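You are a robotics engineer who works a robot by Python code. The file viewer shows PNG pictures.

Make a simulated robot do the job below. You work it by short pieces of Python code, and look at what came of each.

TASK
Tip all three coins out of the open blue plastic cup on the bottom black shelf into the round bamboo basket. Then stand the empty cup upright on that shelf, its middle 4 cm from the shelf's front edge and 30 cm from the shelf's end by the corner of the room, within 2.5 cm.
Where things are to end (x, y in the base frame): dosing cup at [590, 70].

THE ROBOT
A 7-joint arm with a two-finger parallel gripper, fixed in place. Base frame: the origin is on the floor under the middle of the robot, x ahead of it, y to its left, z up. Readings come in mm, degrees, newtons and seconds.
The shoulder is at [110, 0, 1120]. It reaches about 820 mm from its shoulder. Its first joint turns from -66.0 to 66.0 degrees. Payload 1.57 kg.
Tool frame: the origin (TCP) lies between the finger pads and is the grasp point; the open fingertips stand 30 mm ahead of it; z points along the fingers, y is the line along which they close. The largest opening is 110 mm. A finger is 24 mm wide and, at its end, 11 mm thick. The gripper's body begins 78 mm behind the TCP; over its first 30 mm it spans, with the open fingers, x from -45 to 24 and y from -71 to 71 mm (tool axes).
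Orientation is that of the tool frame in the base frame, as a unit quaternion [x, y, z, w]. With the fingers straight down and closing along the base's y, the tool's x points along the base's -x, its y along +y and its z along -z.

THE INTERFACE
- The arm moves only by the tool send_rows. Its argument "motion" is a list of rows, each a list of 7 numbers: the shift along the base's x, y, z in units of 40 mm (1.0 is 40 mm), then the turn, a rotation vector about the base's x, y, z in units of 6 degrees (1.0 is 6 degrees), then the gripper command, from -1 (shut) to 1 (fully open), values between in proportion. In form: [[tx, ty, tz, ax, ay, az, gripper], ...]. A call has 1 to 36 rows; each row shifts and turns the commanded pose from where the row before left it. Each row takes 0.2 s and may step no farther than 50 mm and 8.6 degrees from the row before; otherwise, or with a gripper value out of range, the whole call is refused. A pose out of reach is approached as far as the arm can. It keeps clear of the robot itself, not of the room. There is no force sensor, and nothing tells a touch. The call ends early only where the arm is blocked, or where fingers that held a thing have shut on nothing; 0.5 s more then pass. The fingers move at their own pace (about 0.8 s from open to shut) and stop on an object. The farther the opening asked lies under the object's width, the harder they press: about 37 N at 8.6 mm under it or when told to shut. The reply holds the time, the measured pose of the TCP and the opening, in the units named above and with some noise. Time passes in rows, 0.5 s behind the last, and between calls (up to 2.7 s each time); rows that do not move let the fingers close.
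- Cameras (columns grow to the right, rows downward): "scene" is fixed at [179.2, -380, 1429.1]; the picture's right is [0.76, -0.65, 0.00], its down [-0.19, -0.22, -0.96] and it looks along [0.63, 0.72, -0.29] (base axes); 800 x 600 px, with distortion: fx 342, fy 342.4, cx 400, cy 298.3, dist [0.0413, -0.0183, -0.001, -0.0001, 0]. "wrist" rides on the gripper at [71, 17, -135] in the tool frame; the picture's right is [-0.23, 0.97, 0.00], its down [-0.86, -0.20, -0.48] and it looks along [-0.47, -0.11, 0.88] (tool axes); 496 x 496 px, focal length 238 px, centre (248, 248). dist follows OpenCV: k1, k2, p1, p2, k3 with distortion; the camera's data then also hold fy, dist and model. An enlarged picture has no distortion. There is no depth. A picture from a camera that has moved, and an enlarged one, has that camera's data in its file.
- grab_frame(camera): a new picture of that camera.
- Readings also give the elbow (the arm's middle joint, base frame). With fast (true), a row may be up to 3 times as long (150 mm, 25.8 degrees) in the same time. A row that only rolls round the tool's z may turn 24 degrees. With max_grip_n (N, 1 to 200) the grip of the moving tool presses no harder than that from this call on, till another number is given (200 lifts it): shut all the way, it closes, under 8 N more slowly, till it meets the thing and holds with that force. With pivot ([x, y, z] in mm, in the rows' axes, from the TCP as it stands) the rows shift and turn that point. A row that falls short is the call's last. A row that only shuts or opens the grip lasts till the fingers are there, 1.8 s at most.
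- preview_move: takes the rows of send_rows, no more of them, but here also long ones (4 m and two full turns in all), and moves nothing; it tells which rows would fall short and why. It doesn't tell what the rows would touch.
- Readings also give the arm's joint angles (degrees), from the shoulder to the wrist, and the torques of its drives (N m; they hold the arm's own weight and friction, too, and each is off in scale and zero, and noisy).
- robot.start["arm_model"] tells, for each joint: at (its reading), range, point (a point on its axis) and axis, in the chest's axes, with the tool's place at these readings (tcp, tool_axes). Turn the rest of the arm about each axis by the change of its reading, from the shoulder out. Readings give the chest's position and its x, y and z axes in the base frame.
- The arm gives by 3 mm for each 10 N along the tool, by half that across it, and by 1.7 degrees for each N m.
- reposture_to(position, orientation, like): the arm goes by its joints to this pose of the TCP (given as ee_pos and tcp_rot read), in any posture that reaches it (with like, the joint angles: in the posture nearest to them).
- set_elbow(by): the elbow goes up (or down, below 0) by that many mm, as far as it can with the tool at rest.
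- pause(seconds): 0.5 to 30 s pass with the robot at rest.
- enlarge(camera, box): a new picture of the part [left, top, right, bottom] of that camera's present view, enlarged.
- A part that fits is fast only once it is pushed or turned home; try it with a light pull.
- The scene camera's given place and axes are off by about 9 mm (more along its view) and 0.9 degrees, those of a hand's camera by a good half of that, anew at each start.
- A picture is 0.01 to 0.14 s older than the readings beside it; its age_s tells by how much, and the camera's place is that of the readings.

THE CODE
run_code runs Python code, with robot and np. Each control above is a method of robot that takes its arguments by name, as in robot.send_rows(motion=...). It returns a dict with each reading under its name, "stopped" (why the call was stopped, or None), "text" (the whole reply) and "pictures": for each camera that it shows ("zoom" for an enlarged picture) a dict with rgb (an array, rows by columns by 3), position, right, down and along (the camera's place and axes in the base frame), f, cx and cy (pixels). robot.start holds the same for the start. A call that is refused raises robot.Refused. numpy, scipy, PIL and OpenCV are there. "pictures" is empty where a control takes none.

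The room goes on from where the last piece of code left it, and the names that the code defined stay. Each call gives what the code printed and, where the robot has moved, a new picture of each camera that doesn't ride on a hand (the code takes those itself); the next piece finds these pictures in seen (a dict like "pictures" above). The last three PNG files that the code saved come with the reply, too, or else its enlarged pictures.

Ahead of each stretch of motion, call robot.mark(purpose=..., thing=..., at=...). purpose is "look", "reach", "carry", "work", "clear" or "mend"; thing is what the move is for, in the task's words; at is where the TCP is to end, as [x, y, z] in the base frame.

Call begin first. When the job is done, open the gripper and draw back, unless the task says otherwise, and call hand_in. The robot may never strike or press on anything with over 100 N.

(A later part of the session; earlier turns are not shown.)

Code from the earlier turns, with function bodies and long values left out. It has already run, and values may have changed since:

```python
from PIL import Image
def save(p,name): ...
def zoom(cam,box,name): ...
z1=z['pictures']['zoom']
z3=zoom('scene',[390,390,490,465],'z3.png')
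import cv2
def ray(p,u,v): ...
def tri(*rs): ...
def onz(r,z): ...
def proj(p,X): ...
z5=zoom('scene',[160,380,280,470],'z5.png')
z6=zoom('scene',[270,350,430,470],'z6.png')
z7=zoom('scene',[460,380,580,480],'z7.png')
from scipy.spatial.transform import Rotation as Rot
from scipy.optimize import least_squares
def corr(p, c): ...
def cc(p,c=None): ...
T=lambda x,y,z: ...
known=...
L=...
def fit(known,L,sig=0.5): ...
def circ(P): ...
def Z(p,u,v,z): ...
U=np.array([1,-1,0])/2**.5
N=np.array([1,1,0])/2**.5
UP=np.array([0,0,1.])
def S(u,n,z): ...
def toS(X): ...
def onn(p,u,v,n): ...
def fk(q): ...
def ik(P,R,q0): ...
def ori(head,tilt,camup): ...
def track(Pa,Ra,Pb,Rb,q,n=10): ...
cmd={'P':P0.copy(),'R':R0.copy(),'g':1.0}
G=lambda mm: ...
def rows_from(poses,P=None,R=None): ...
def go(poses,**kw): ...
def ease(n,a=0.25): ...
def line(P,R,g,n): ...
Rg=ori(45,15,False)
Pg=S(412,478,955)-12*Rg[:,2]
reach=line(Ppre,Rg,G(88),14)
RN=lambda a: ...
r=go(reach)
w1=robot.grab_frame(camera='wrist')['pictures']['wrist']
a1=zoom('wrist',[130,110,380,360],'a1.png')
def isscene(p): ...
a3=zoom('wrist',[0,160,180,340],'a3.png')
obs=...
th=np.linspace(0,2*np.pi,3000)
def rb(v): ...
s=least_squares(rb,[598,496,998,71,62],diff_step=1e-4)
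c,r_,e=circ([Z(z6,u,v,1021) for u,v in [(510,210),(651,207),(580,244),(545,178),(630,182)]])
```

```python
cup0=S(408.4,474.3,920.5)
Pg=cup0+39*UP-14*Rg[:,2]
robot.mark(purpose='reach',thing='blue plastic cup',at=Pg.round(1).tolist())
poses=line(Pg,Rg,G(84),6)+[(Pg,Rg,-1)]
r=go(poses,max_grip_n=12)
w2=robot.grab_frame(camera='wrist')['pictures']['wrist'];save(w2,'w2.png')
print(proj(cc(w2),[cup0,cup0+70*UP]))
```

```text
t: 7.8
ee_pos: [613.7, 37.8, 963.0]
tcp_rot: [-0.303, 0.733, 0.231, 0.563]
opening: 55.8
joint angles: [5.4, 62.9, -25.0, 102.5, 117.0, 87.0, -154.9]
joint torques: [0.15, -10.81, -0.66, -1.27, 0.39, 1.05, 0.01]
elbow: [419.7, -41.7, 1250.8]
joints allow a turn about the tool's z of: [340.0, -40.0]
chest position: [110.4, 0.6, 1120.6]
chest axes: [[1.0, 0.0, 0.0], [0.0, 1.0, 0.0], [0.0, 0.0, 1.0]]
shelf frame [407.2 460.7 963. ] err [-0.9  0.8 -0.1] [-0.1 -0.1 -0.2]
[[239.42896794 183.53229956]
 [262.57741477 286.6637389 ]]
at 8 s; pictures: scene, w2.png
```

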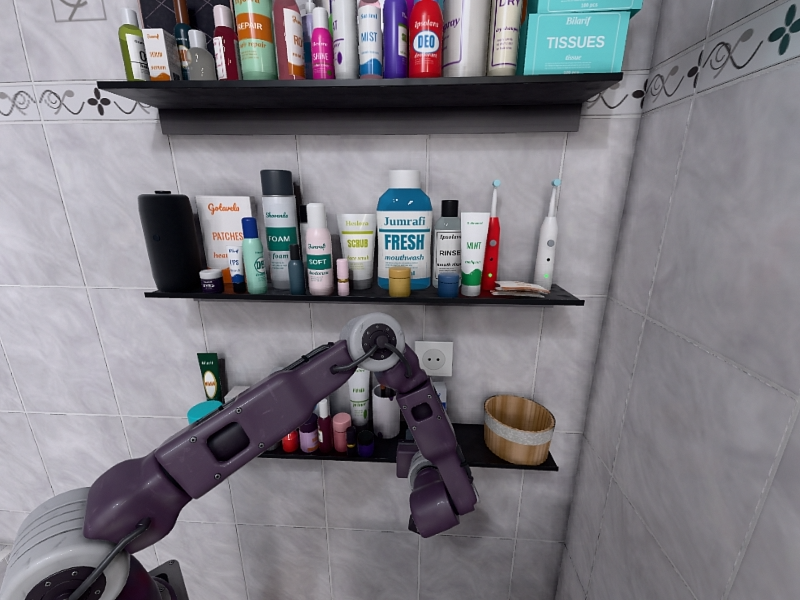

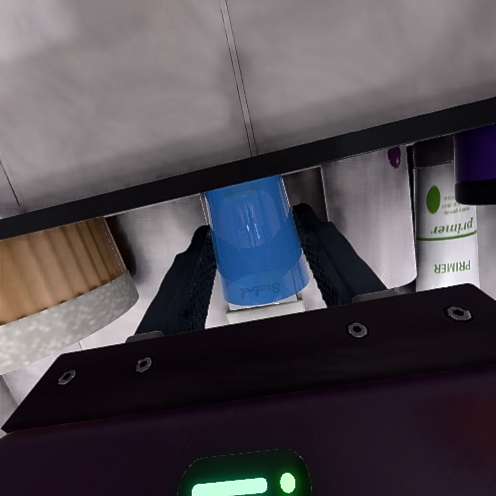

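```python
from scipy.interpolate import PchipInterpolator as PC
def bez(Ps,ss):
    t=np.linspace(0,1,400)[:,None];B=(1-t)**3*Ps[0]+3*(1-t)**2*t*Ps[1]+3*(1-t)*t*t*Ps[2]+t**3*Ps[3]
    l=np.r_[0,np.cumsum(np.linalg.norm(np.diff(B,axis=0),axis=1))];l/=l[-1]
    return [np.array([np.interp(s,l,B[:,k]) for k in range(3)]) for s in ss]
off=Pg-cup0
t_=np.linspace(0,2*np.pi,24,endpoint=False)
cup_t=np.array([Rg.T@(cup0+h*UP+(24+6*h/70)*(np.cos(a)*U+np.sin(a)*N)-Pg) for h in np.linspace(0,70,8) for a in t_])
fing=np.array([[x,s*(28+(11 if z>5 else 18)),z] for x in(-12,12) for s in (1,-1) for z in np.linspace(-78,30,23)])
body=np.array([[x,y,z] for x in np.linspace(-45,24,6) for y in np.linspace(-71,71,12) for z in(-78,-108)])
rim=np.array([S(595+72*np.cos(a),493+65*np.sin(a),z) for a in np.linspace(0,6.28,150) for z in (1002,990,975,960,940)])
def clear(p,R): return [round(float(np.min(np.linalg.norm((X@R.T+p)[:,None]-rim,axis=2)))) for X in (cup_t,fing,body)]
carry=[(b+off,Rg,-1) for b in bez([cup0,S(408,472,1010),S(440,474,1024),S(530,492,1021)],ease(10))]
lip_t=Rg.T@(cup0+70*UP+30*U-Pg)
ax=ori(45,7.5,False)[:,2]
fu=PC([0,60,100,135,160],[560,570,574,578,580]);fz=PC([0,30,60,90,110,135,160],[1091,1077,1050,1025,1019,1016,1016]);fn=PC([0,90,160],[492,497,497])
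def pourpose(a):
    R=Rot.from_rotvec(ax*np.radians(a)).as_matrix()@Rg
    return (S(fu(a),fn(a),fz(a))-R@lip_t,R,-1)
angs=np.cumsum([3,6,8,8,8,8,8,8,8,7,6,5,5,4,4,4,4,4,4,4,4,4,4,3,1])
pour=[pourpose(a) for a in angs]
q=np.array(r['joint angles'])
for p,R,g in carry+pour:
    q,e=ik(p,R,q);print(toS(p),round(np.degrees(np.arccos(np.clip((R@Rg.T)[2,2],-1,1)))),clear(p,R),q.round(),round(e,1))
print(robot.preview_move(motion=rows_from(carry+pour))['text'])
```

```text
[408.4 460.6 968.2] 0 [86, 72, 85] [   5.   62.  -25.  103.  116.   87. -154.] 0.0
[409.  460.3 983.5] 0 [86, 72, 88] [   5.   60.  -26.  103.  116.   86. -153.] 0.0
[ 412.1  460.  1007.6] 0 [85, 70, 91] [   5.   56.  -27.  104.  114.   85. -150.] 0.0
[ 420.8  460.4 1031.5] 0 [78, 64, 90] [   5.   53.  -28.  102.  112.   84. -145.] 0.0
[ 438.   462.4 1049.9] 0 [62, 54, 86] [   5.   51.  -28.   98.  110.   83. -140.] 0.0
[ 461.2  465.8 1059.5] 0 [42, 44, 80] [   6.   52.  -29.   91.  109.   82. -134.] 0.0
[ 486.1  470.1 1063.2] 0 [23, 42, 74] [   8.   54.  -29.   84.  108.   82. -129.] 0.0
[ 510.   474.5 1064. ] 0 [19, 49, 69] [   9.   57.  -29.   76.  108.   81. -124.] 0.0
[ 525.   477.5 1063.8] 0 [19, 57, 67] [  10.   59.  -29.   71.  108.   81. -121.] 0.0
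[ 530.   478.5 1063.6] 0 [19, 53, 66] [  10.   60.  -29.   69.  108.   81. -120.] 0.0
[ 529.1  478.9 1064.4] 3 [20, 57, 64] [  11.   60.  -29.   69.  107.   81. -117.] 0.0
[ 527.7  479.9 1065.7] 9 [21, 54, 59] [  11.   60.  -29.   68.  107.   81. -110.] 0.0
[ 526.2  481.2 1066.9] 17 [20, 48, 52] [  11.   60.  -28.   67.  106.   81. -102.] 0.0
[ 525.4  482.6 1067.9] 25 [18, 42, 47] [ 12.  60. -27.  66. 105.  82. -93.] 0.0
[ 525.2  483.9 1068.4] 33 [17, 37, 42] [ 12.  61. -26.  64. 105.  82. -85.] 0.0
[ 525.8  485.2 1067.4] 41 [18, 31, 38] [ 13.  62. -25.  63. 105.  83. -76.] 0.0
[ 527.1  486.4 1065.4] 49 [20, 25, 35] [ 14.  63. -25.  61. 104.  83. -68.] 0.0
[ 529.   487.6 1063.3] 56 [23, 20, 32] [ 15.  64. -24.  59. 104.  84. -60.] 0.0
[ 531.7  488.7 1061.6] 64 [24, 16, 27] [ 15.  65. -23.  57. 105.  84. -52.] 0.0
[ 534.6  489.5 1059.4] 71 [25, 13, 22] [ 16.  66. -22.  55. 105.  84. -44.] 0.0
[ 537.4  490.2 1057.6] 77 [24, 11, 18] [ 17.  68. -21.  53. 105.  84. -38.] 0.0
[ 540.   490.6 1056.4] 82 [25, 11, 17] [ 17.  68. -21.  52. 105.  84. -33.] 0.0
[ 542.9  491.  1056. ] 87 [26, 11, 17] [ 18.  69. -20.  50. 105.  85. -27.] 0.0
[ 545.4  491.3 1056.2] 91 [27, 12, 16] [ 18.  70. -20.  49. 105.  84. -23.] 0.0
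[ 548.   491.5 1056.5] 95 [29, 13, 16] [ 19.  70. -19.  48. 106.  84. -19.] 0.0
[ 550.7  491.8 1056.9] 99 [31, 13, 16] [ 19.  71. -19.  47. 106.  84. -14.] 0.0
[ 553.7  492.  1057.3] 103 [32, 13, 16] [ 20.  72. -19.  46. 106.  84. -10.] 0.0
[ 556.7  492.1 1057.8] 107 [34, 13, 16] [ 20.  72. -18.  44. 106.  84.  -5.] 0.0
[ 559.8  492.3 1058.2] 111 [36, 14, 15] [ 20.  73. -18.  43. 106.  84.  -1.] 0.0
[ 563.   492.4 1058.5] 114 [38, 14, 15] [ 21.  73. -17.  42. 106.  84.   4.] 0.0
[ 566.3  492.5 1058.7] 118 [40, 15, 15] [ 21.  74. -17.  40. 107.  84.   8.] 0.0
[ 569.6  492.6 1058.7] 122 [40, 15, 15] [ 21.  75. -17.  39. 107.  83.  12.] 0.0
[ 573.   492.7 1058.7] 126 [40, 16, 16] [ 22.  75. -17.  38. 107.  83.  17.] 0.0
[ 575.5  492.7 1058.6] 129 [39, 17, 15] [ 22.  76. -16.  37. 107.  83.  20.] 0.0
[ 576.3  492.7 1058.6] 130 [39, 17, 15] [ 22.  76. -16.  37. 107.  83.  21.] 0.0
every row is in reach
at 8 s; pictures: scene
```

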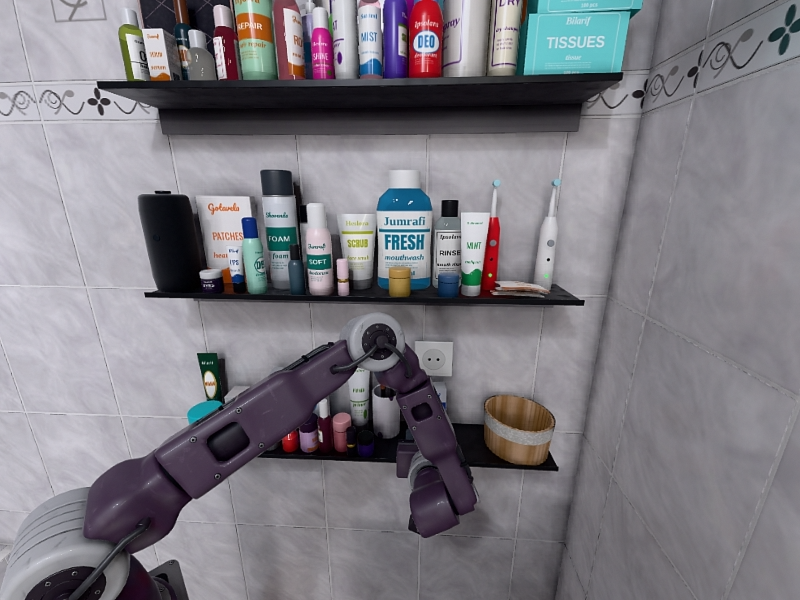

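```python
robot.mark(purpose='carry',thing='blue plastic cup',at=carry[-1][0].round(1).tolist())
r=go(carry)
w3=robot.grab_frame(camera='wrist')['pictures']['wrist']
im=w3['rgb'].copy()
for x,y in proj(cc(w3),[S(595+70*np.cos(a),493+64*np.sin(a),1001.4) for a in np.linspace(0,6.28,40)]): cv2.circle(im,(int(x),int(y)),1,(255,0,0),-1)
Rm=Rot.from_quat(r['tcp_rot']).as_matrix()
for x,y in proj(cc(w3),np.r_[cup_t[:24],cup_t[-24:]]@Rm.T+r['ee_pos']): cv2.circle(im,(int(x),int(y)),1,(255,255,0),-1)
Image.fromarray(im).resize((992,992)).save('w3.png')
a4=zoom('scene',[430,330,610,480],'a4.png')
```

```text
t: 10.2
ee_pos: [712.8, -37.2, 1064.4]
tcp_rot: [-0.305, 0.733, 0.233, 0.561]
opening: 55.8
joint angles: [10.6, 59.4, -29.0, 69.1, 107.4, 80.4, -120.1]
joint torques: [-0.07, -13.05, -0.68, -2.91, 1.11, 0.56, -0.02]
elbow: [403.1, -69.0, 1271.9]
joints allow a turn about the tool's z of: [290.0, -50.0]
chest position: [110.4, 0.6, 1120.6]
chest axes: [[1.0, 0.0, 0.0], [0.0, 1.0, 0.0], [0.0, 0.0, 1.0]]
shelf frame [ 530.3  477.7 1064.4] err [-0.3 -0.8  0.8] [-0.1  0.1  0.2]
a4.png (602, 800, 3) {'position': array([ 179.1, -380.1, 1429.1]), 'right': array([ 0.7564, -0.6541,  0.    ]), 'down': array([-0.1895, -0.2191, -0.9571]), 'along': array([ 0.6261,  0.7239, -0.2897]), 'f': 1385.4, 'cx': -80.4, 'cy': -127.3, 'age_s': 0.026}
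at 10 s; pictures: scene, w3.png, a4.png
```

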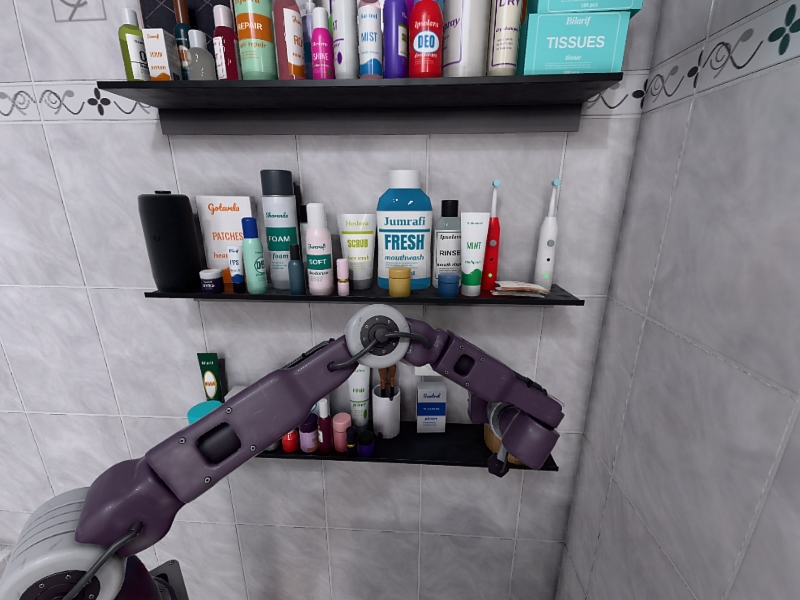

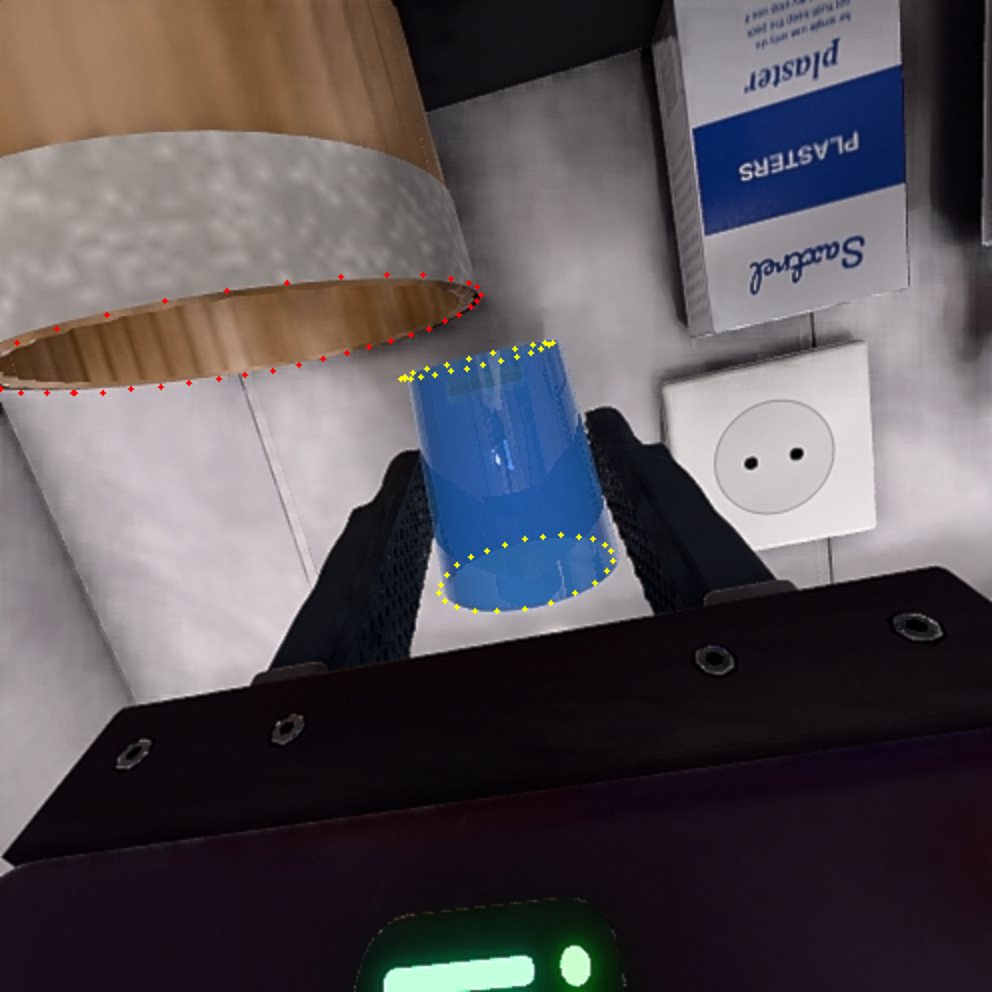

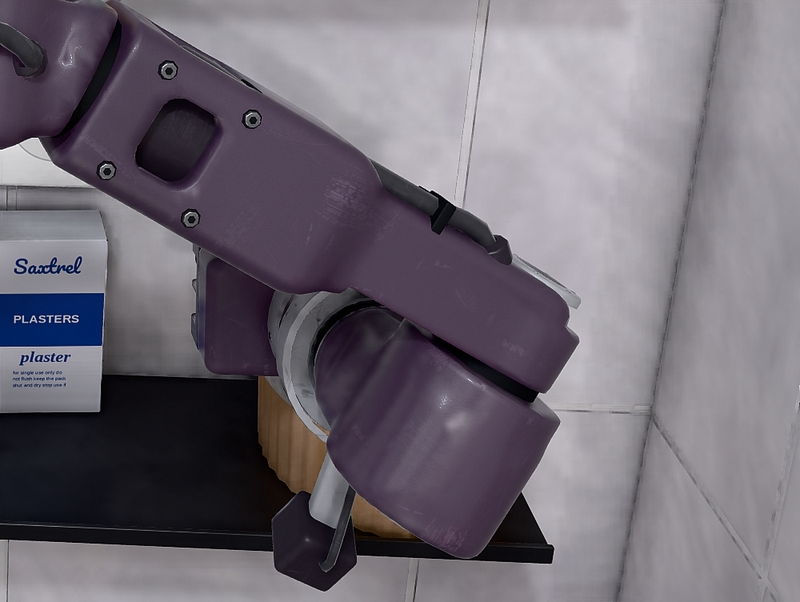

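```python
robot.mark(purpose='work',thing='tip the coins from the blue plastic cup into the round bamboo basket',at=pour[-1][0].round(1).tolist())
r=go(pour)
w4=robot.grab_frame(camera='wrist')['pictures']['wrist']
Image.fromarray(w4['rgb']).resize((992,992)).save('w4.png')
a5=zoom('wrist',[170,150,340,320],'a5.png')
a6=zoom('scene',[450,340,630,490],'a6.png')
```

```text
t: 15.5
ee_pos: [754.5, -59.7, 1058.8]
tcp_rot: [0.472, 0.547, 0.691, -0.017]
opening: 55.8
joint angles: [22.7, 75.8, -13.5, 36.6, 104.6, 81.7, 21.0]
joint torques: [0.51, -13.49, 0.83, -3.24, 1.3, 0.51, -0.02]
elbow: [415.5, -133.5, 1177.3]
joints allow a turn about the tool's z of: [150.0, -190.0]
chest position: [110.4, 0.6, 1120.6]
chest axes: [[1.0, 0.0, 0.0], [0.0, 1.0, 0.0], [0.0, 0.0, 1.0]]
shelf frame [ 575.7  491.3 1058.8] err [-1.4 -0.6  0.2] [-0.2 -0.2  0.1]
a5.png (496, 496, 3) {'position': array([ 637.6, -135.9, 1124.4]), 'right': array([ 0.653 , -0.5019,  0.5673]), 'down': array([ 0.0615, -0.7113, -0.7002]), 'along': array([ 0.7549,  0.4921, -0.4336]), 'f': 695.9, 'cx': 227.6, 'cy': 285.9, 'age_s': 0.016}
a6.png (602, 800, 3) {'position': array([ 179.1, -380.1, 1429.1]), 'right': array([ 0.7564, -0.6541,  0.    ]), 'down': array([-0.1895, -0.2191, -0.9571]), 'along': array([ 0.6261,  0.7239, -0.2897]), 'f': 1386.2, 'cx': -159.9, 'cy': -167.1, 'age_s': 0.032}
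at 16 s; pictures: scene, w4.png, a5.png, a6.png
```

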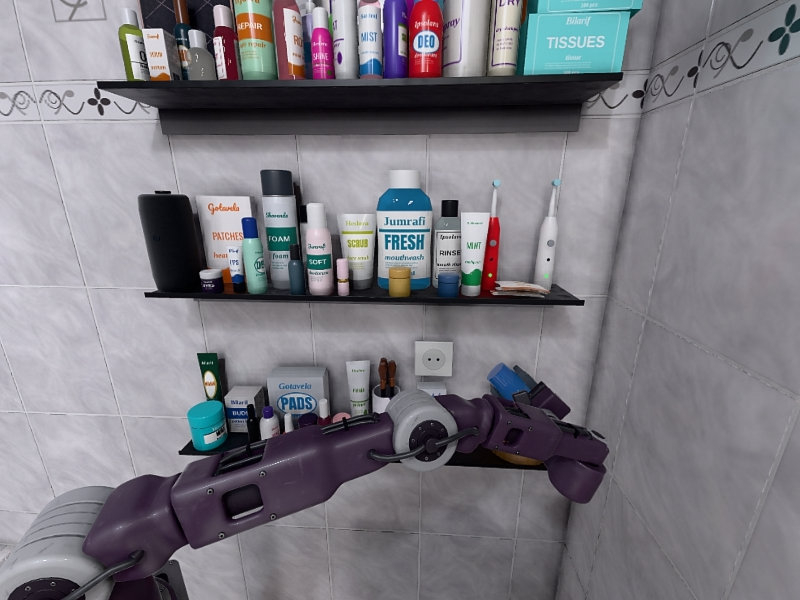

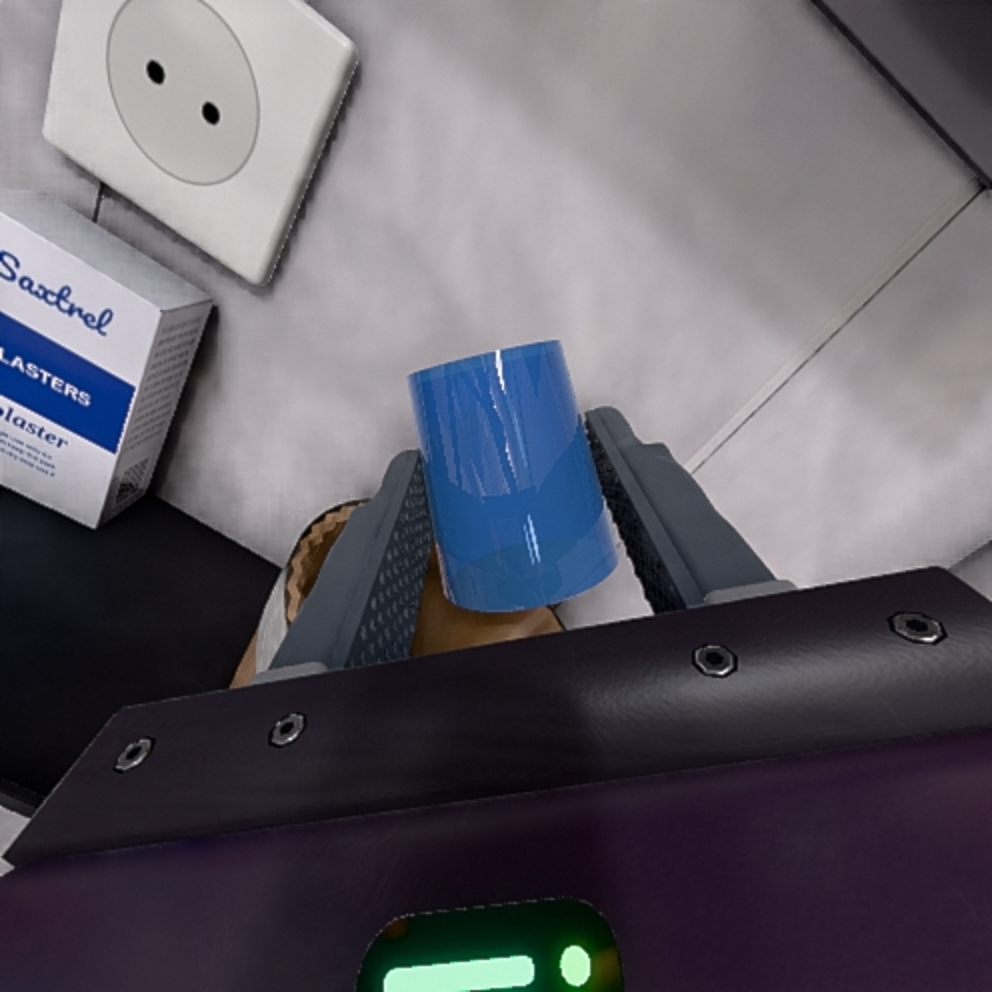

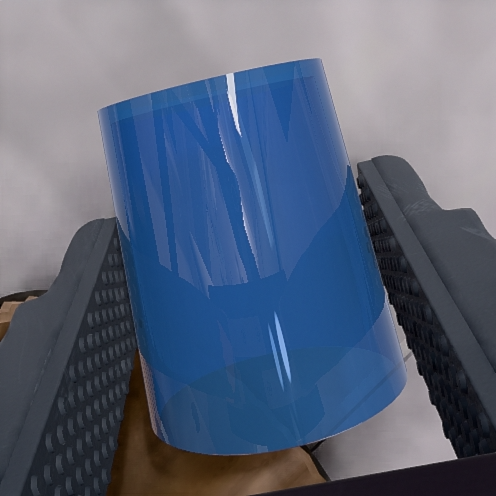

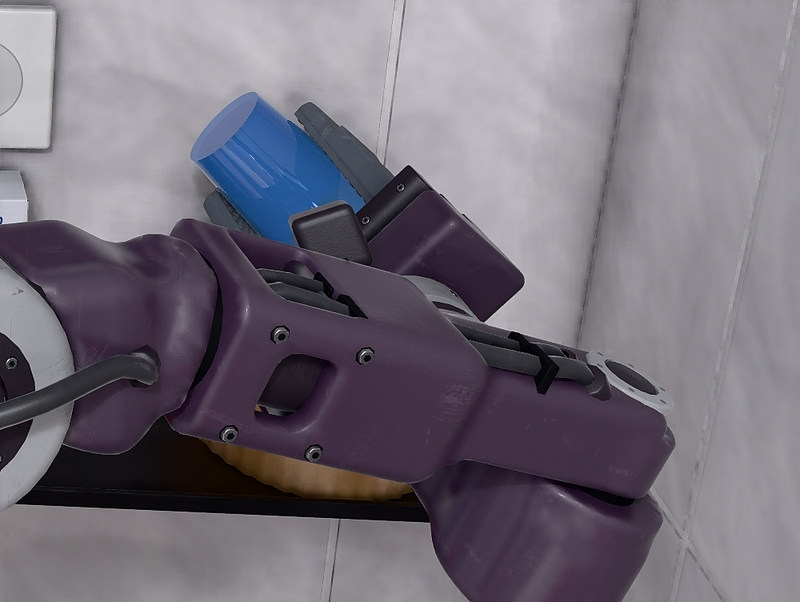

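```python
a7=zoom('wrist',[190,240,300,350],'a7.png')
def enh(p,name,g=0.55):
    im=(255*(p['rgb']/255.)**g).astype(np.uint8);Image.fromarray(im).resize((992,int(992*im.shape[0]/im.shape[1])),Image.BICUBIC).save(name)
enh(a7,'a7.png')
im=a5['rgb'].astype(float);im=np.clip((im-[0,40,70])*[3,3.5,2.5],0,255).astype(np.uint8);Image.fromarray(im).resize((992,992)).save('a5e.png')
print(proj(cc(a7),[S(595+65*np.cos(a),493+58*np.sin(a),925) for a in np.radians([0,45,90,135,180])]).round()*2)
```

```text
a7.png (496, 496, 3) {'position': array([ 637.6, -135.9, 1124.4]), 'right': array([ 0.653 , -0.5019,  0.5673]), 'down': array([ 0.0615, -0.7113, -0.7002]), 'along': array([ 0.7549,  0.4921, -0.4336]), 'f': 1075.6, 'cx': 261.5, 'cy': 36.1, 'age_s': 0.016}
[[ 500. 1458.]
 [ 406. 1026.]
 [ 110.  728.]
 [-294.  634.]
 [-682.  840.]]
at 16 s; pictures: a7.png, a5e.png
```

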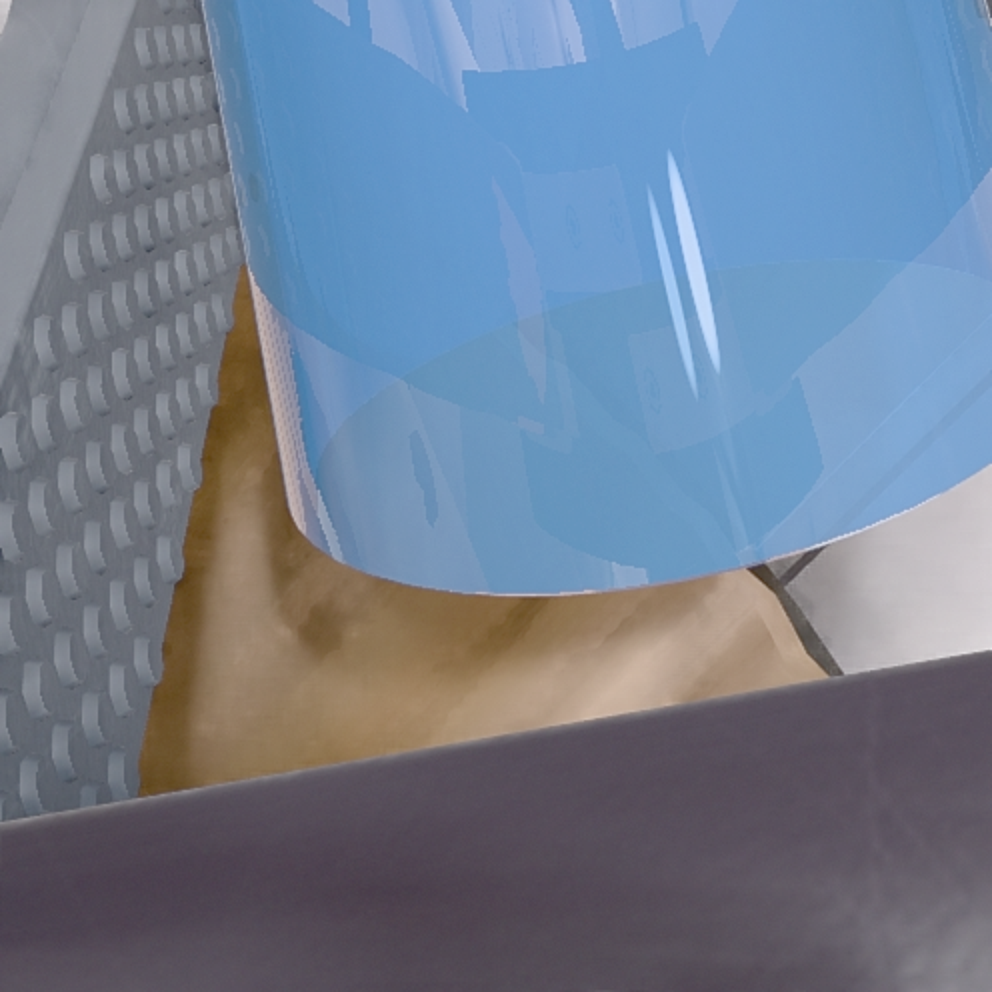

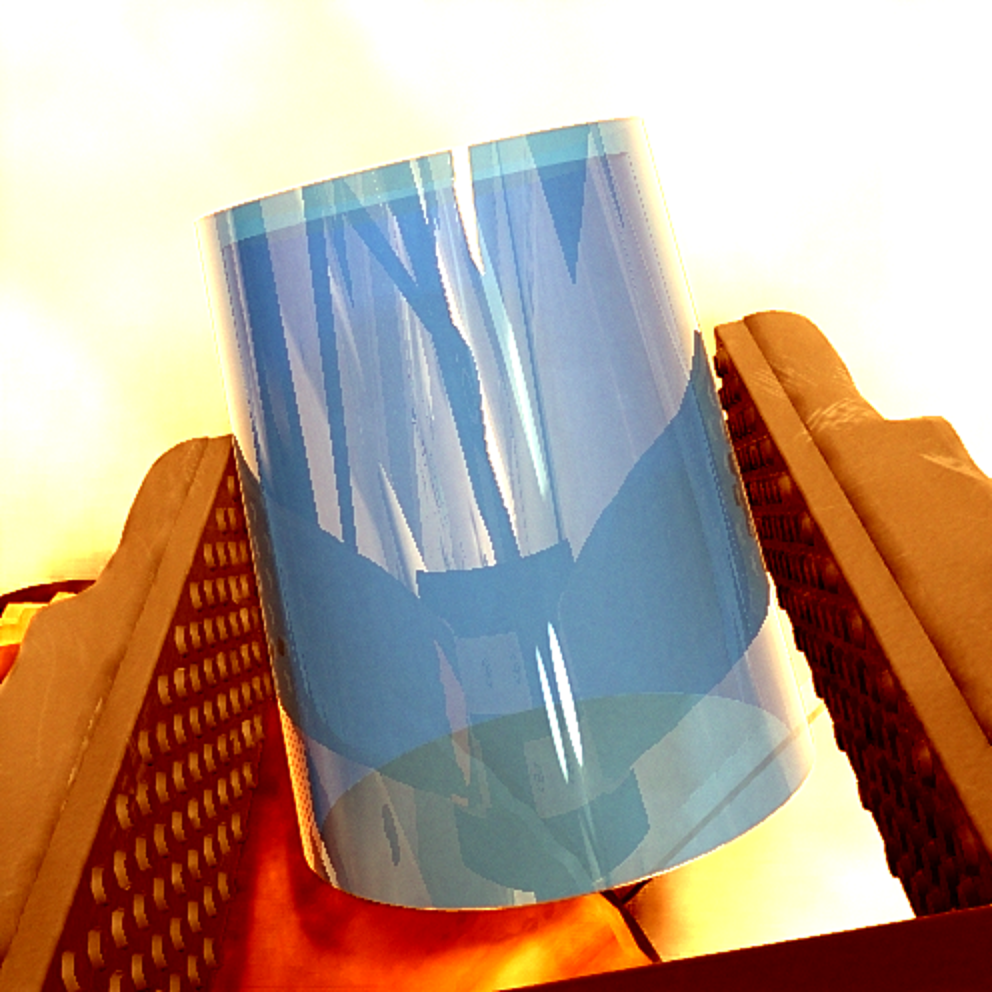

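```python
mask=np.zeros((496,496),np.uint8)
cv2.fillPoly(mask,[(np.array([(0,860),(120,710),(255,680),(350,510),(395,455),(420,450),(407,375),(560,340),(585,410),(620,408),(665,445),(790,585),(945,567),(992,600),(992,992),(0,992)])/2).astype(np.int32)],1)
Rm=Rot.from_quat(r['tcp_rot']).as_matrix();w4c=cc(w4)
camT={k:Rm.T@w4c[k] for k in('right','down','along')};camP=Rm.T@(w4c['position']-r['ee_pos'])
floor=np.array([S(595+u,493+n,926) for u in range(-64,65,4) for n in range(-56,57,4) if (u/64)**2+(n/57)**2<1])
def vis(p,R):
    c={'position':p+R@camP,'f':238.5,'cx':248,'cy':248,**{k:R@v for k,v in camT.items()}}
    px=proj(c,floor).round().astype(int);ok=(px>=0).all(1)&(px<496).all(1);px=np.clip(px,0,495);ok&=mask[px[:,1],px[:,0]]==0
    X=floor+(c['position']-floor)*(1001-926)/(c['position'][2]-926)
    ok&=((X@U-595)/66)**2+((X@N-493)/59)**2<1
    return round(ok.mean(),2)
for a in (45,60,75,90):
    R=pourpose(a)[1]
    print(a,[[vis(S(u,490,z),R) for z in (1070,1090,1110,1130)] for u in (530,560,580)])
```

```text
45 [[np.float64(0.0), np.float64(0.04), np.float64(0.14), np.float64(0.12)], [np.float64(0.0), np.float64(0.13), np.float64(0.24), np.float64(0.19)], [np.float64(0.0), np.float64(0.18), np.float64(0.3), np.float64(0.23)]]
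60 [[np.float64(0.0), np.float64(0.13), np.float64(0.26), np.float64(0.24)], [np.float64(0.05), np.float64(0.23), np.float64(0.34), np.float64(0.26)], [np.float64(0.1), np.float64(0.28), np.float64(0.37), np.float64(0.26)]]
75 [[np.float64(0.07), np.float64(0.21), np.float64(0.34), np.float64(0.43)], [np.float64(0.17), np.float64(0.32), np.float64(0.43), np.float64(0.45)], [np.float64(0.24), np.float64(0.38), np.float64(0.49), np.float64(0.41)]]
90 [[np.float64(0.03), np.float64(0.14), np.float64(0.22), np.float64(0.28)], [np.float64(0.22), np.float64(0.34), np.float64(0.42), np.float64(0.51)], [np.float64(0.34), np.float64(0.45), np.float64(0.54), np.float64(0.61)]]
at 16 s; pictures: none, as the robot has not moved
```

```python
cupT=S(366.5,468,920.5);Pt=cupT+off
robot.mark(purpose='carry',thing='empty blue plastic cup',at=Pt.round(1).tolist())
R80=pourpose(82)[1]
r=go(line(S(566,488,1116),R80,-1,9))
w5=robot.grab_frame(camera='wrist')['pictures']['wrist'];enh(w5,'w5.png',0.7)
px=proj(cc(w5),floor);print(px.min(0),px.max(0))
c=(px.min(0)+px.max(0))/2;l=int(max(0,c[0]-90));t=int(min(496-180,max(0,c[1]-90)))
a8=zoom('wrist',[l,t,l+180,t+180],'a8.png');enh(a8,'a8.png',0.7)
```

```text
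t: 17.6
ee_pos: [745.4, -54.6, 1116.4]
tcp_rot: [0.198, 0.733, 0.602, 0.245]
opening: 55.8
joint angles: [19.7, 66.8, -21.0, 38.9, 102.2, 83.9, -19.7]
joint torques: [0.63, -12.96, -0.02, -3.55, 1.11, 0.36, 0.06]
elbow: [406.4, -117.5, 1229.5]
joints allow a turn about the tool's z of: [190.0, -150.0]
chest position: [110.4, 0.6, 1120.6]
chest axes: [[1.0, 0.0, 0.0], [0.0, 1.0, 0.0], [0.0, 0.0, 1.0]]
shelf frame [ 565.7  488.5 1116.4] err [0.1 0.6 0.4] [-0.4  0.2  0.2]
[-81.60279179 207.22454135] [ 87.05715389 366.46227016]
a8.png (496, 496, 3) {'position': array([ 607. , -117.9, 1143.9]), 'right': array([0.1786, 0.0548, 0.9824]), 'down': array([ 0.3983, -0.917 , -0.0213]), 'along': array([ 0.8996,  0.3951, -0.1857]), 'f': 657.3, 'cx': 683.4, 'cy': 143.3, 'age_s': 0.025}
at 18 s; pictures: scene, w5.png, a8.png
```

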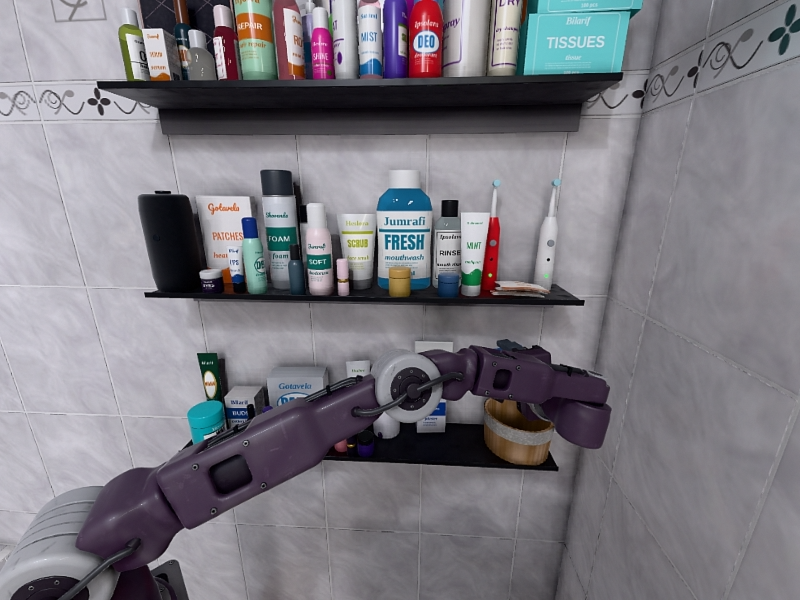

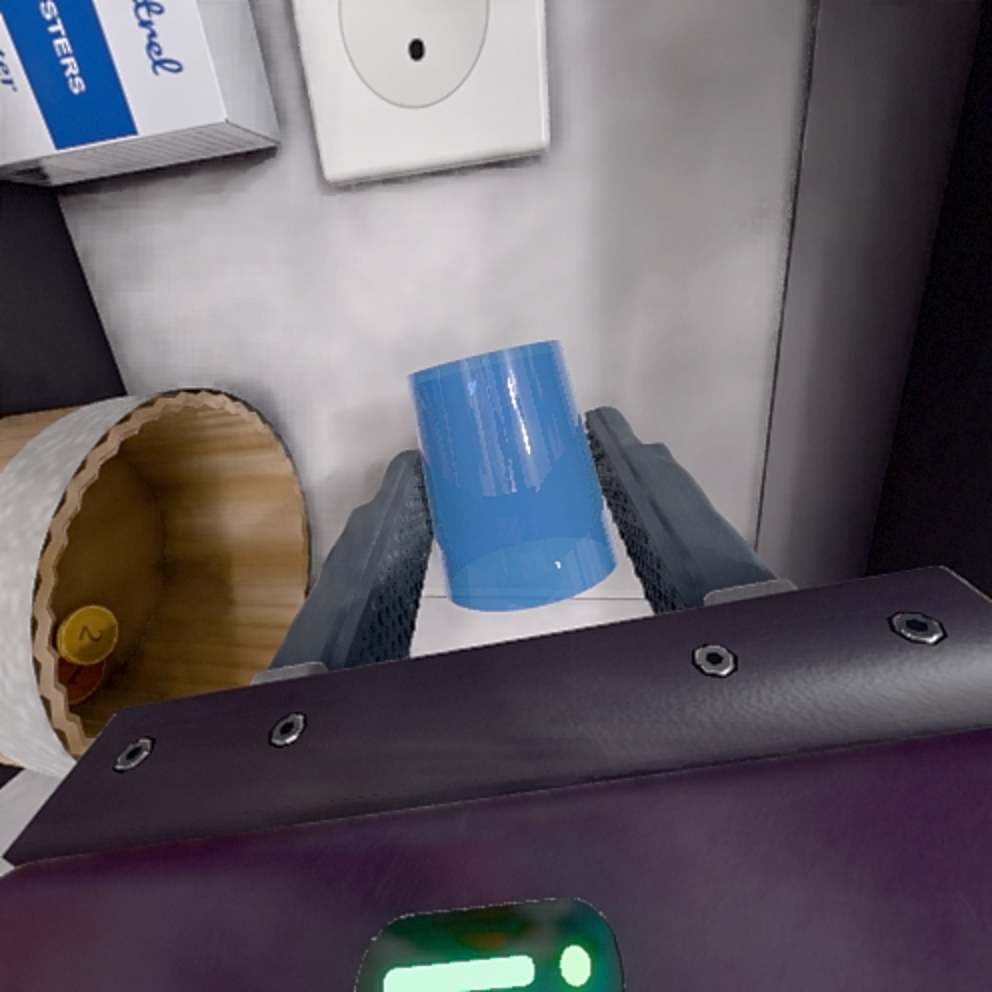

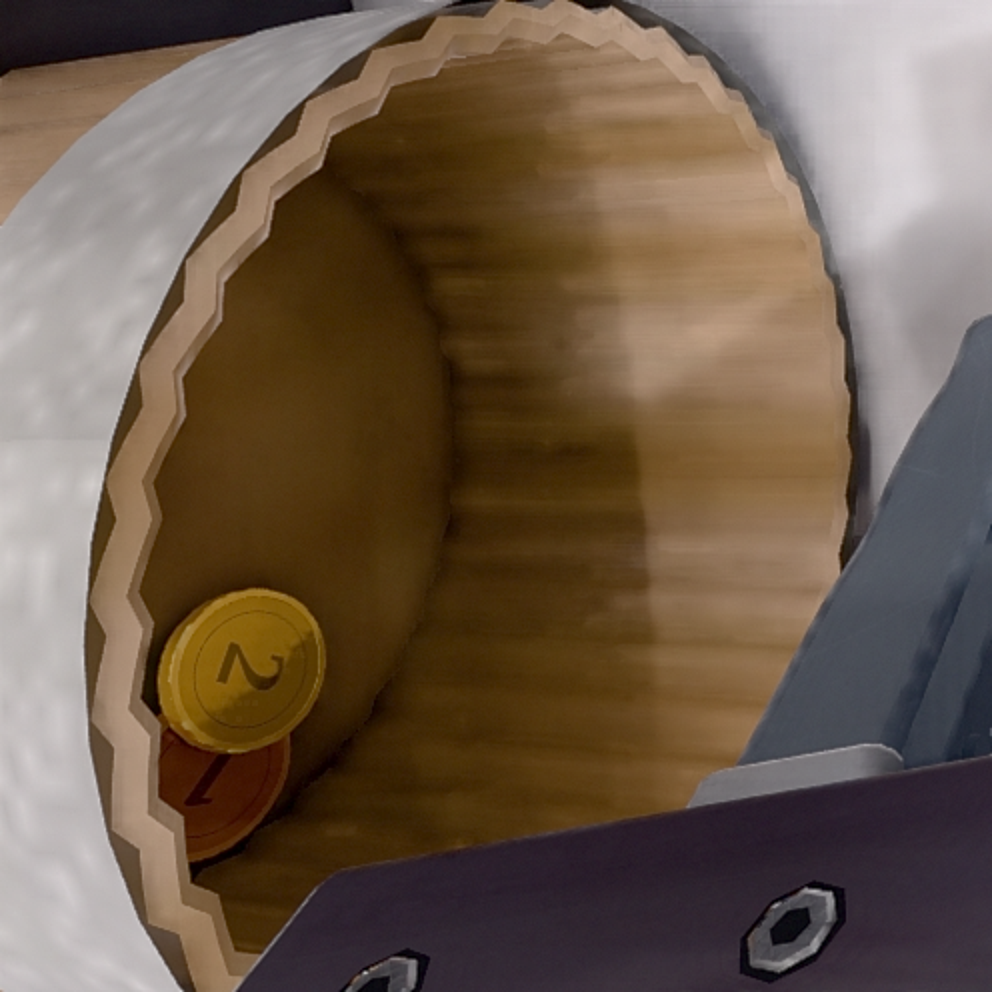

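```python
a9=zoom('wrist',[5,285,85,365],'a9.png');enh(a9,'a9.png',0.55)
print([toS(Z(a8,u/2,v/2,927)) for u,v in [(243,670),(215,790),(150,700),(150,560),(190,860)]])
a10=zoom('scene',[430,385,580,497],'a10.png');enh(a10,'a10.png',0.7)
```

```text
a9.png (496, 496, 3) {'position': array([ 607. , -117.9, 1143.9]), 'right': array([0.1786, 0.0548, 0.9824]), 'down': array([ 0.3983, -0.917 , -0.0213]), 'along': array([ 0.8996,  0.3951, -0.1857]), 'f': 1478.9, 'cx': 1506.6, 'cy': -229.4, 'age_s': 0.025}
[array([627.3, 493.3, 927. ]), array([641.5, 483. , 927. ]), array([623. , 480.8, 927. ]), array([604.2, 488.4, 927. ]), array([648.6, 476.2, 927. ])]
a10.png (602, 800, 3) {'position': array([ 179.1, -380.1, 1429.1]), 'right': array([ 0.7564, -0.6541,  0.    ]), 'down': array([-0.1895, -0.2191, -0.9571]), 'along': array([ 0.6261,  0.7239, -0.2897]), 'f': 1844.3, 'cx': -160.3, 'cy': -460.4, 'age_s': 0.041}
at 18 s; pictures: a9.png, a10.png
```

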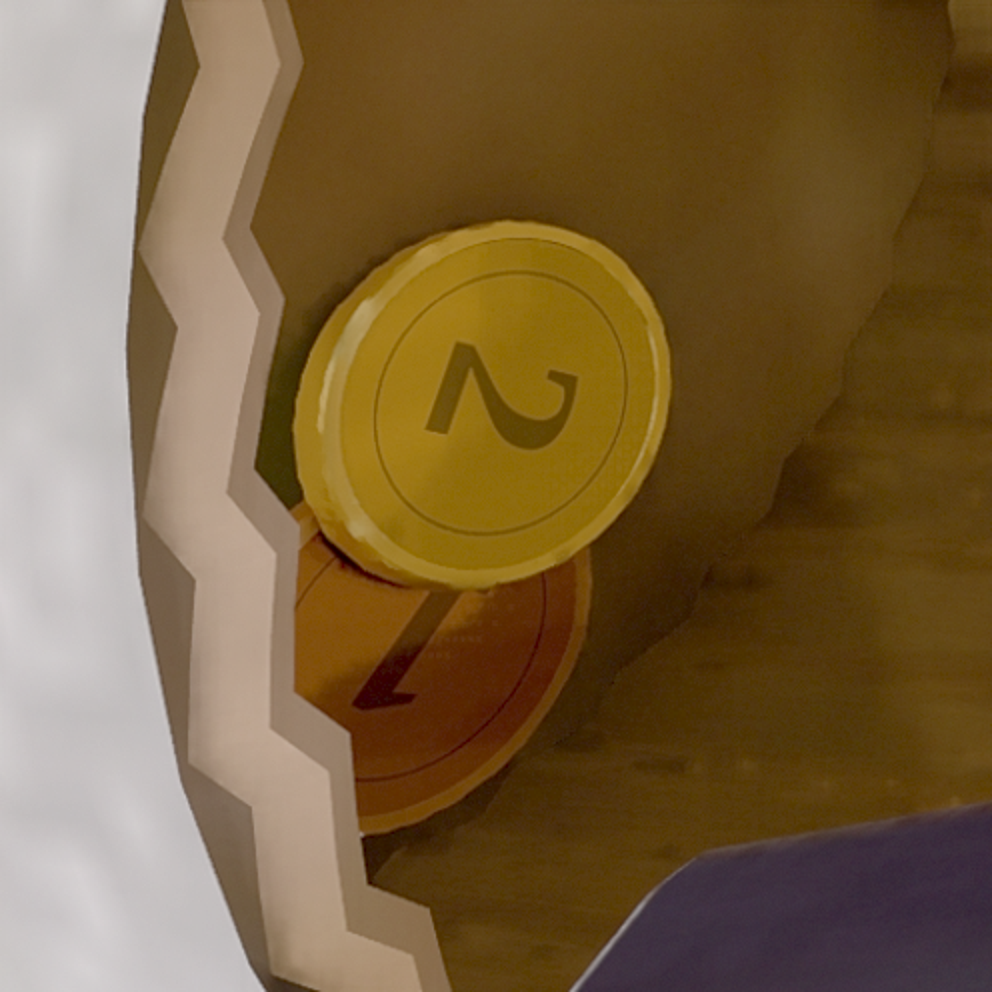

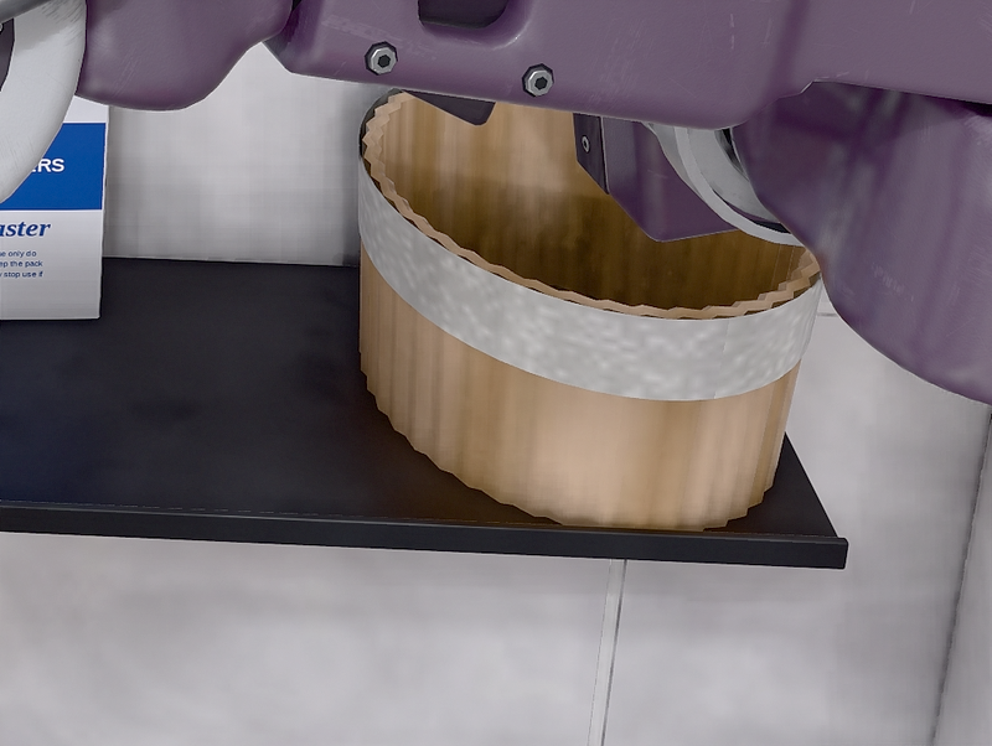

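```python
Pend=Pt-0.5*UP
n=19
tt=np.linspace(0,1,n+1)[1:]
ss=PC([0,.08,.25,.5,.7,.85,.95,1],[0,.02,.19,.58,.85,.962,.995,1])(tt)
Ps=bez([cmd['P'],S(460,452,1112),S(366.5,452,1105),Pend],ss)
sr=np.r_[ease(13,0.2),np.ones(n-13)]
back=[(p,pourpose(82*(1-min(s,1)))[1],-1) for p,s in zip(Ps,sr)]
obst={'plasters':np.array([S(u,519,z) for u in range(383,449,4) for z in range(920,1032,4)]),
 'brushcup':np.array([S(315+30.5*np.cos(a),525+30.5*np.sin(a),z) for a in np.linspace(0,6.28,50) for z in range(920,1024,4)]),
 'jar':np.array([S(278.6+19*np.cos(a),452.5+19*np.sin(a),z) for a in np.linspace(0,6.28,30) for z in range(920,964,4)])}
for p,R,g in back:
    X=np.r_[cup_t,fing,body]@R.T+p
    print(toS(p),round(np.degrees(np.arccos(np.clip((R@Rg.T)[2,2],-1,1)))),min(clear(p,R)),{k:round(float(np.min(np.linalg.norm(X[:,None]-v,axis=2)))) for k,v in obst.items()})
rw=np.array(rows_from(back));print(np.linalg.norm(rw[:,:3],axis=1).max()*40,np.linalg.norm(rw[:,3:6],axis=1).max()*6)
ok=all(min(np.min(np.linalg.norm((np.r_[cup_t,fing,body]@R.T+p)[:,None]-v,axis=2)) for v in obst.values())>7 for p,R,g in back)
if ok:
    r=go(back)
    w6=robot.grab_frame(camera='wrist')['pictures']['wrist'];enh(w6,'w6.png',0.8)
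```

```text
[ 563.1  487.  1115.9] 80 62 {'plasters': 99, 'brushcup': 194, 'jar': 263}
[ 556.7  484.9 1115.6] 75 64 {'plasters': 94, 'brushcup': 189, 'jar': 258}
[ 543.5  480.8 1115. ] 68 68 {'plasters': 85, 'brushcup': 180, 'jar': 247}
[ 526.   475.8 1114. ] 60 67 {'plasters': 73, 'brushcup': 163, 'jar': 232}
[ 507.4  471.1 1112.5] 52 67 {'plasters': 62, 'brushcup': 145, 'jar': 216}
[ 485.8  466.3 1109.7] 45 69 {'plasters': 50, 'brushcup': 125, 'jar': 197}
[ 461.6  461.8 1104.7] 37 75 {'plasters': 41, 'brushcup': 103, 'jar': 174}
[ 437.   458.1 1096.3] 29 84 {'plasters': 36, 'brushcup': 80, 'jar': 149}
[ 415.   455.6 1084. ] 21 93 {'plasters': 30, 'brushcup': 58, 'jar': 123}
[ 397.9  454.3 1068.6] 13 99 {'plasters': 27, 'brushcup': 41, 'jar': 100}
[ 384.6  453.7 1049.7] 6 104 {'plasters': 26, 'brushcup': 27, 'jar': 78}
[ 375.9  453.6 1029.5] 2 108 {'plasters': 25, 'brushcup': 20, 'jar': 61}
[ 371.   453.7 1011.5] 0 111 {'plasters': 24, 'brushcup': 12, 'jar': 48}
[368.6 453.9 997. ] 0 112 {'plasters': 24, 'brushcup': 11, 'jar': 36}
[367.3 454.1 984.5] 0 114 {'plasters': 24, 'brushcup': 11, 'jar': 27}
[366.7 454.3 975. ] 0 114 {'plasters': 24, 'brushcup': 10, 'jar': 23}
[366.6 454.4 968.4] 0 114 {'plasters': 24, 'brushcup': 10, 'jar': 23}
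[366.5 454.4 964.2] 0 114 {'plasters': 24, 'brushcup': 10, 'jar': 23}
[366.5 454.5 962.6] 0 114 {'plasters': 24, 'brushcup': 10, 'jar': 23}
26.23058382484157 7.8846153846153975
t: 21.7
ee_pos: [580.3, 61.9, 963.3]
tcp_rot: [-0.303, 0.733, 0.232, 0.564]
opening: 55.8
joint angles: [3.2, 61.6, -24.5, 112.8, 118.9, 90.0, -162.8]
joint torques: [-0.11, -9.71, -0.42, -1.0, 0.35, 1.05, -0.02]
elbow: [416.9, -27.7, 1253.7]
joints allow a turn about the tool's z of: [360.0, -30.0]
chest position: [110.4, 0.6, 1120.6]
chest axes: [[1.0, 0.0, 0.0], [0.0, 1.0, 0.0], [0.0, 0.0, 1.0]]
shelf frame [366.6 454.1 963.3] err [-0.2 -0.3  0.7] [ 0.  -0.1 -0.2]
at 22 s; pictures: scene, w6.png
```

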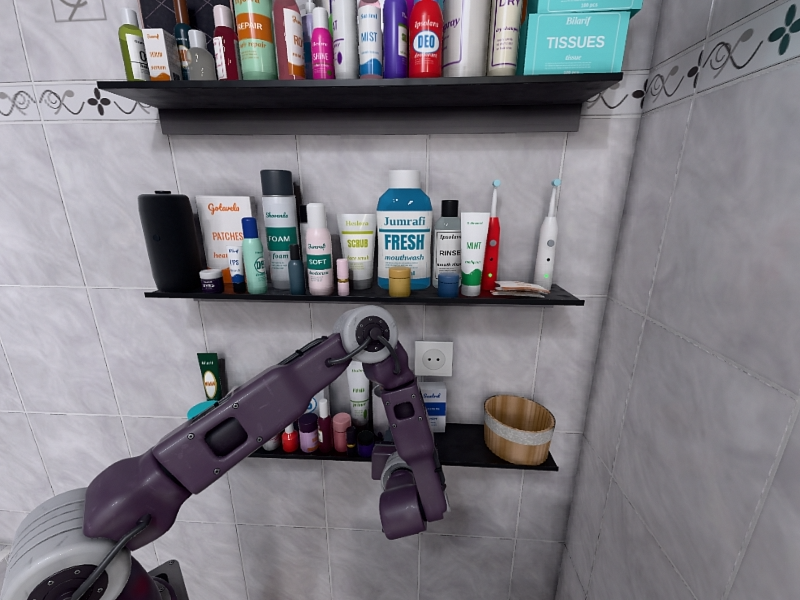

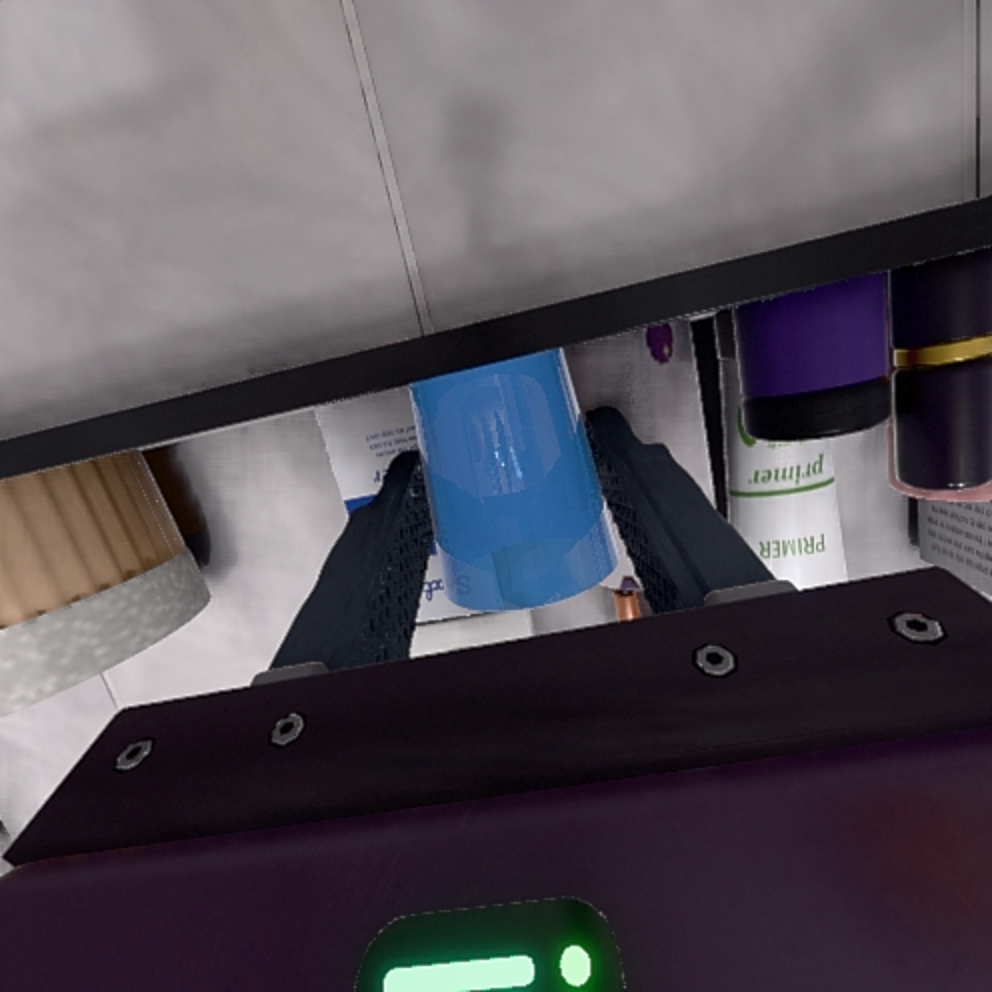

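```python
Pout=S(366.5,360,1010)
robot.mark(purpose='clear',thing='empty blue plastic cup',at=Pout.round(1).tolist())
Pc=cmd['P'].copy()
poses=[(Pc,Rg,G(76))]+[(Pc+(Pout-Pc)*s,Rg,G(76) if s<0.75 else 1.0) for s in ease(7)]
r=go(poses)
w7=robot.grab_frame(camera='wrist')['pictures']['wrist'];enh(w7,'w7.png',0.8)
px=proj(cc(w7),cupT+35*UP)[0].astype(int)
b1=zoom('wrist',[int(px[0]-60),int(px[1]-60),int(px[0]+60),int(px[1]+60)],'b1.png');enh(b1,'b1.png',0.8)
print(proj(cc(b1),[cupT,cupT+70*UP])*2)
```

```text
t: 24.3
ee_pos: [513.2, -4.5, 1009.7]
tcp_rot: [-0.302, 0.734, 0.23, 0.563]
opening: 109.7
joint angles: [11.8, 54.8, -32.8, 122.0, 104.3, 98.7, -166.4]
joint torques: [0.51, -8.69, -0.66, -0.53, 0.12, 1.2, -0.02]
elbow: [392.1, -72.4, 1296.4]
joints allow a turn about the tool's z of: [340.0, -10.0]
chest position: [110.4, 0.6, 1120.6]
chest axes: [[1.0, 0.0, 0.0], [0.0, 1.0, 0.0], [0.0, 0.0, 1.0]]
shelf frame [ 366.1  359.7 1009.7] err [-0.5  0.1 -0.3] [-0.2 -0.  -0.4]
b1.png (496, 496, 3) {'position': array([395.5, -98.1, 976.6]), 'right': array([-0.6434,  0.7346,  0.2156]), 'down': array([-0.0323, -0.3075,  0.951 ]), 'along': array([0.7649, 0.6049, 0.2215]), 'f': 985.9, 'cx': 256.3, 'cy': 566.3, 'age_s': 0.037}
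[[433.76030978 189.94673528]
 [561.14941566 786.53185466]]
at 24 s; pictures: scene, w7.png, b1.png
```

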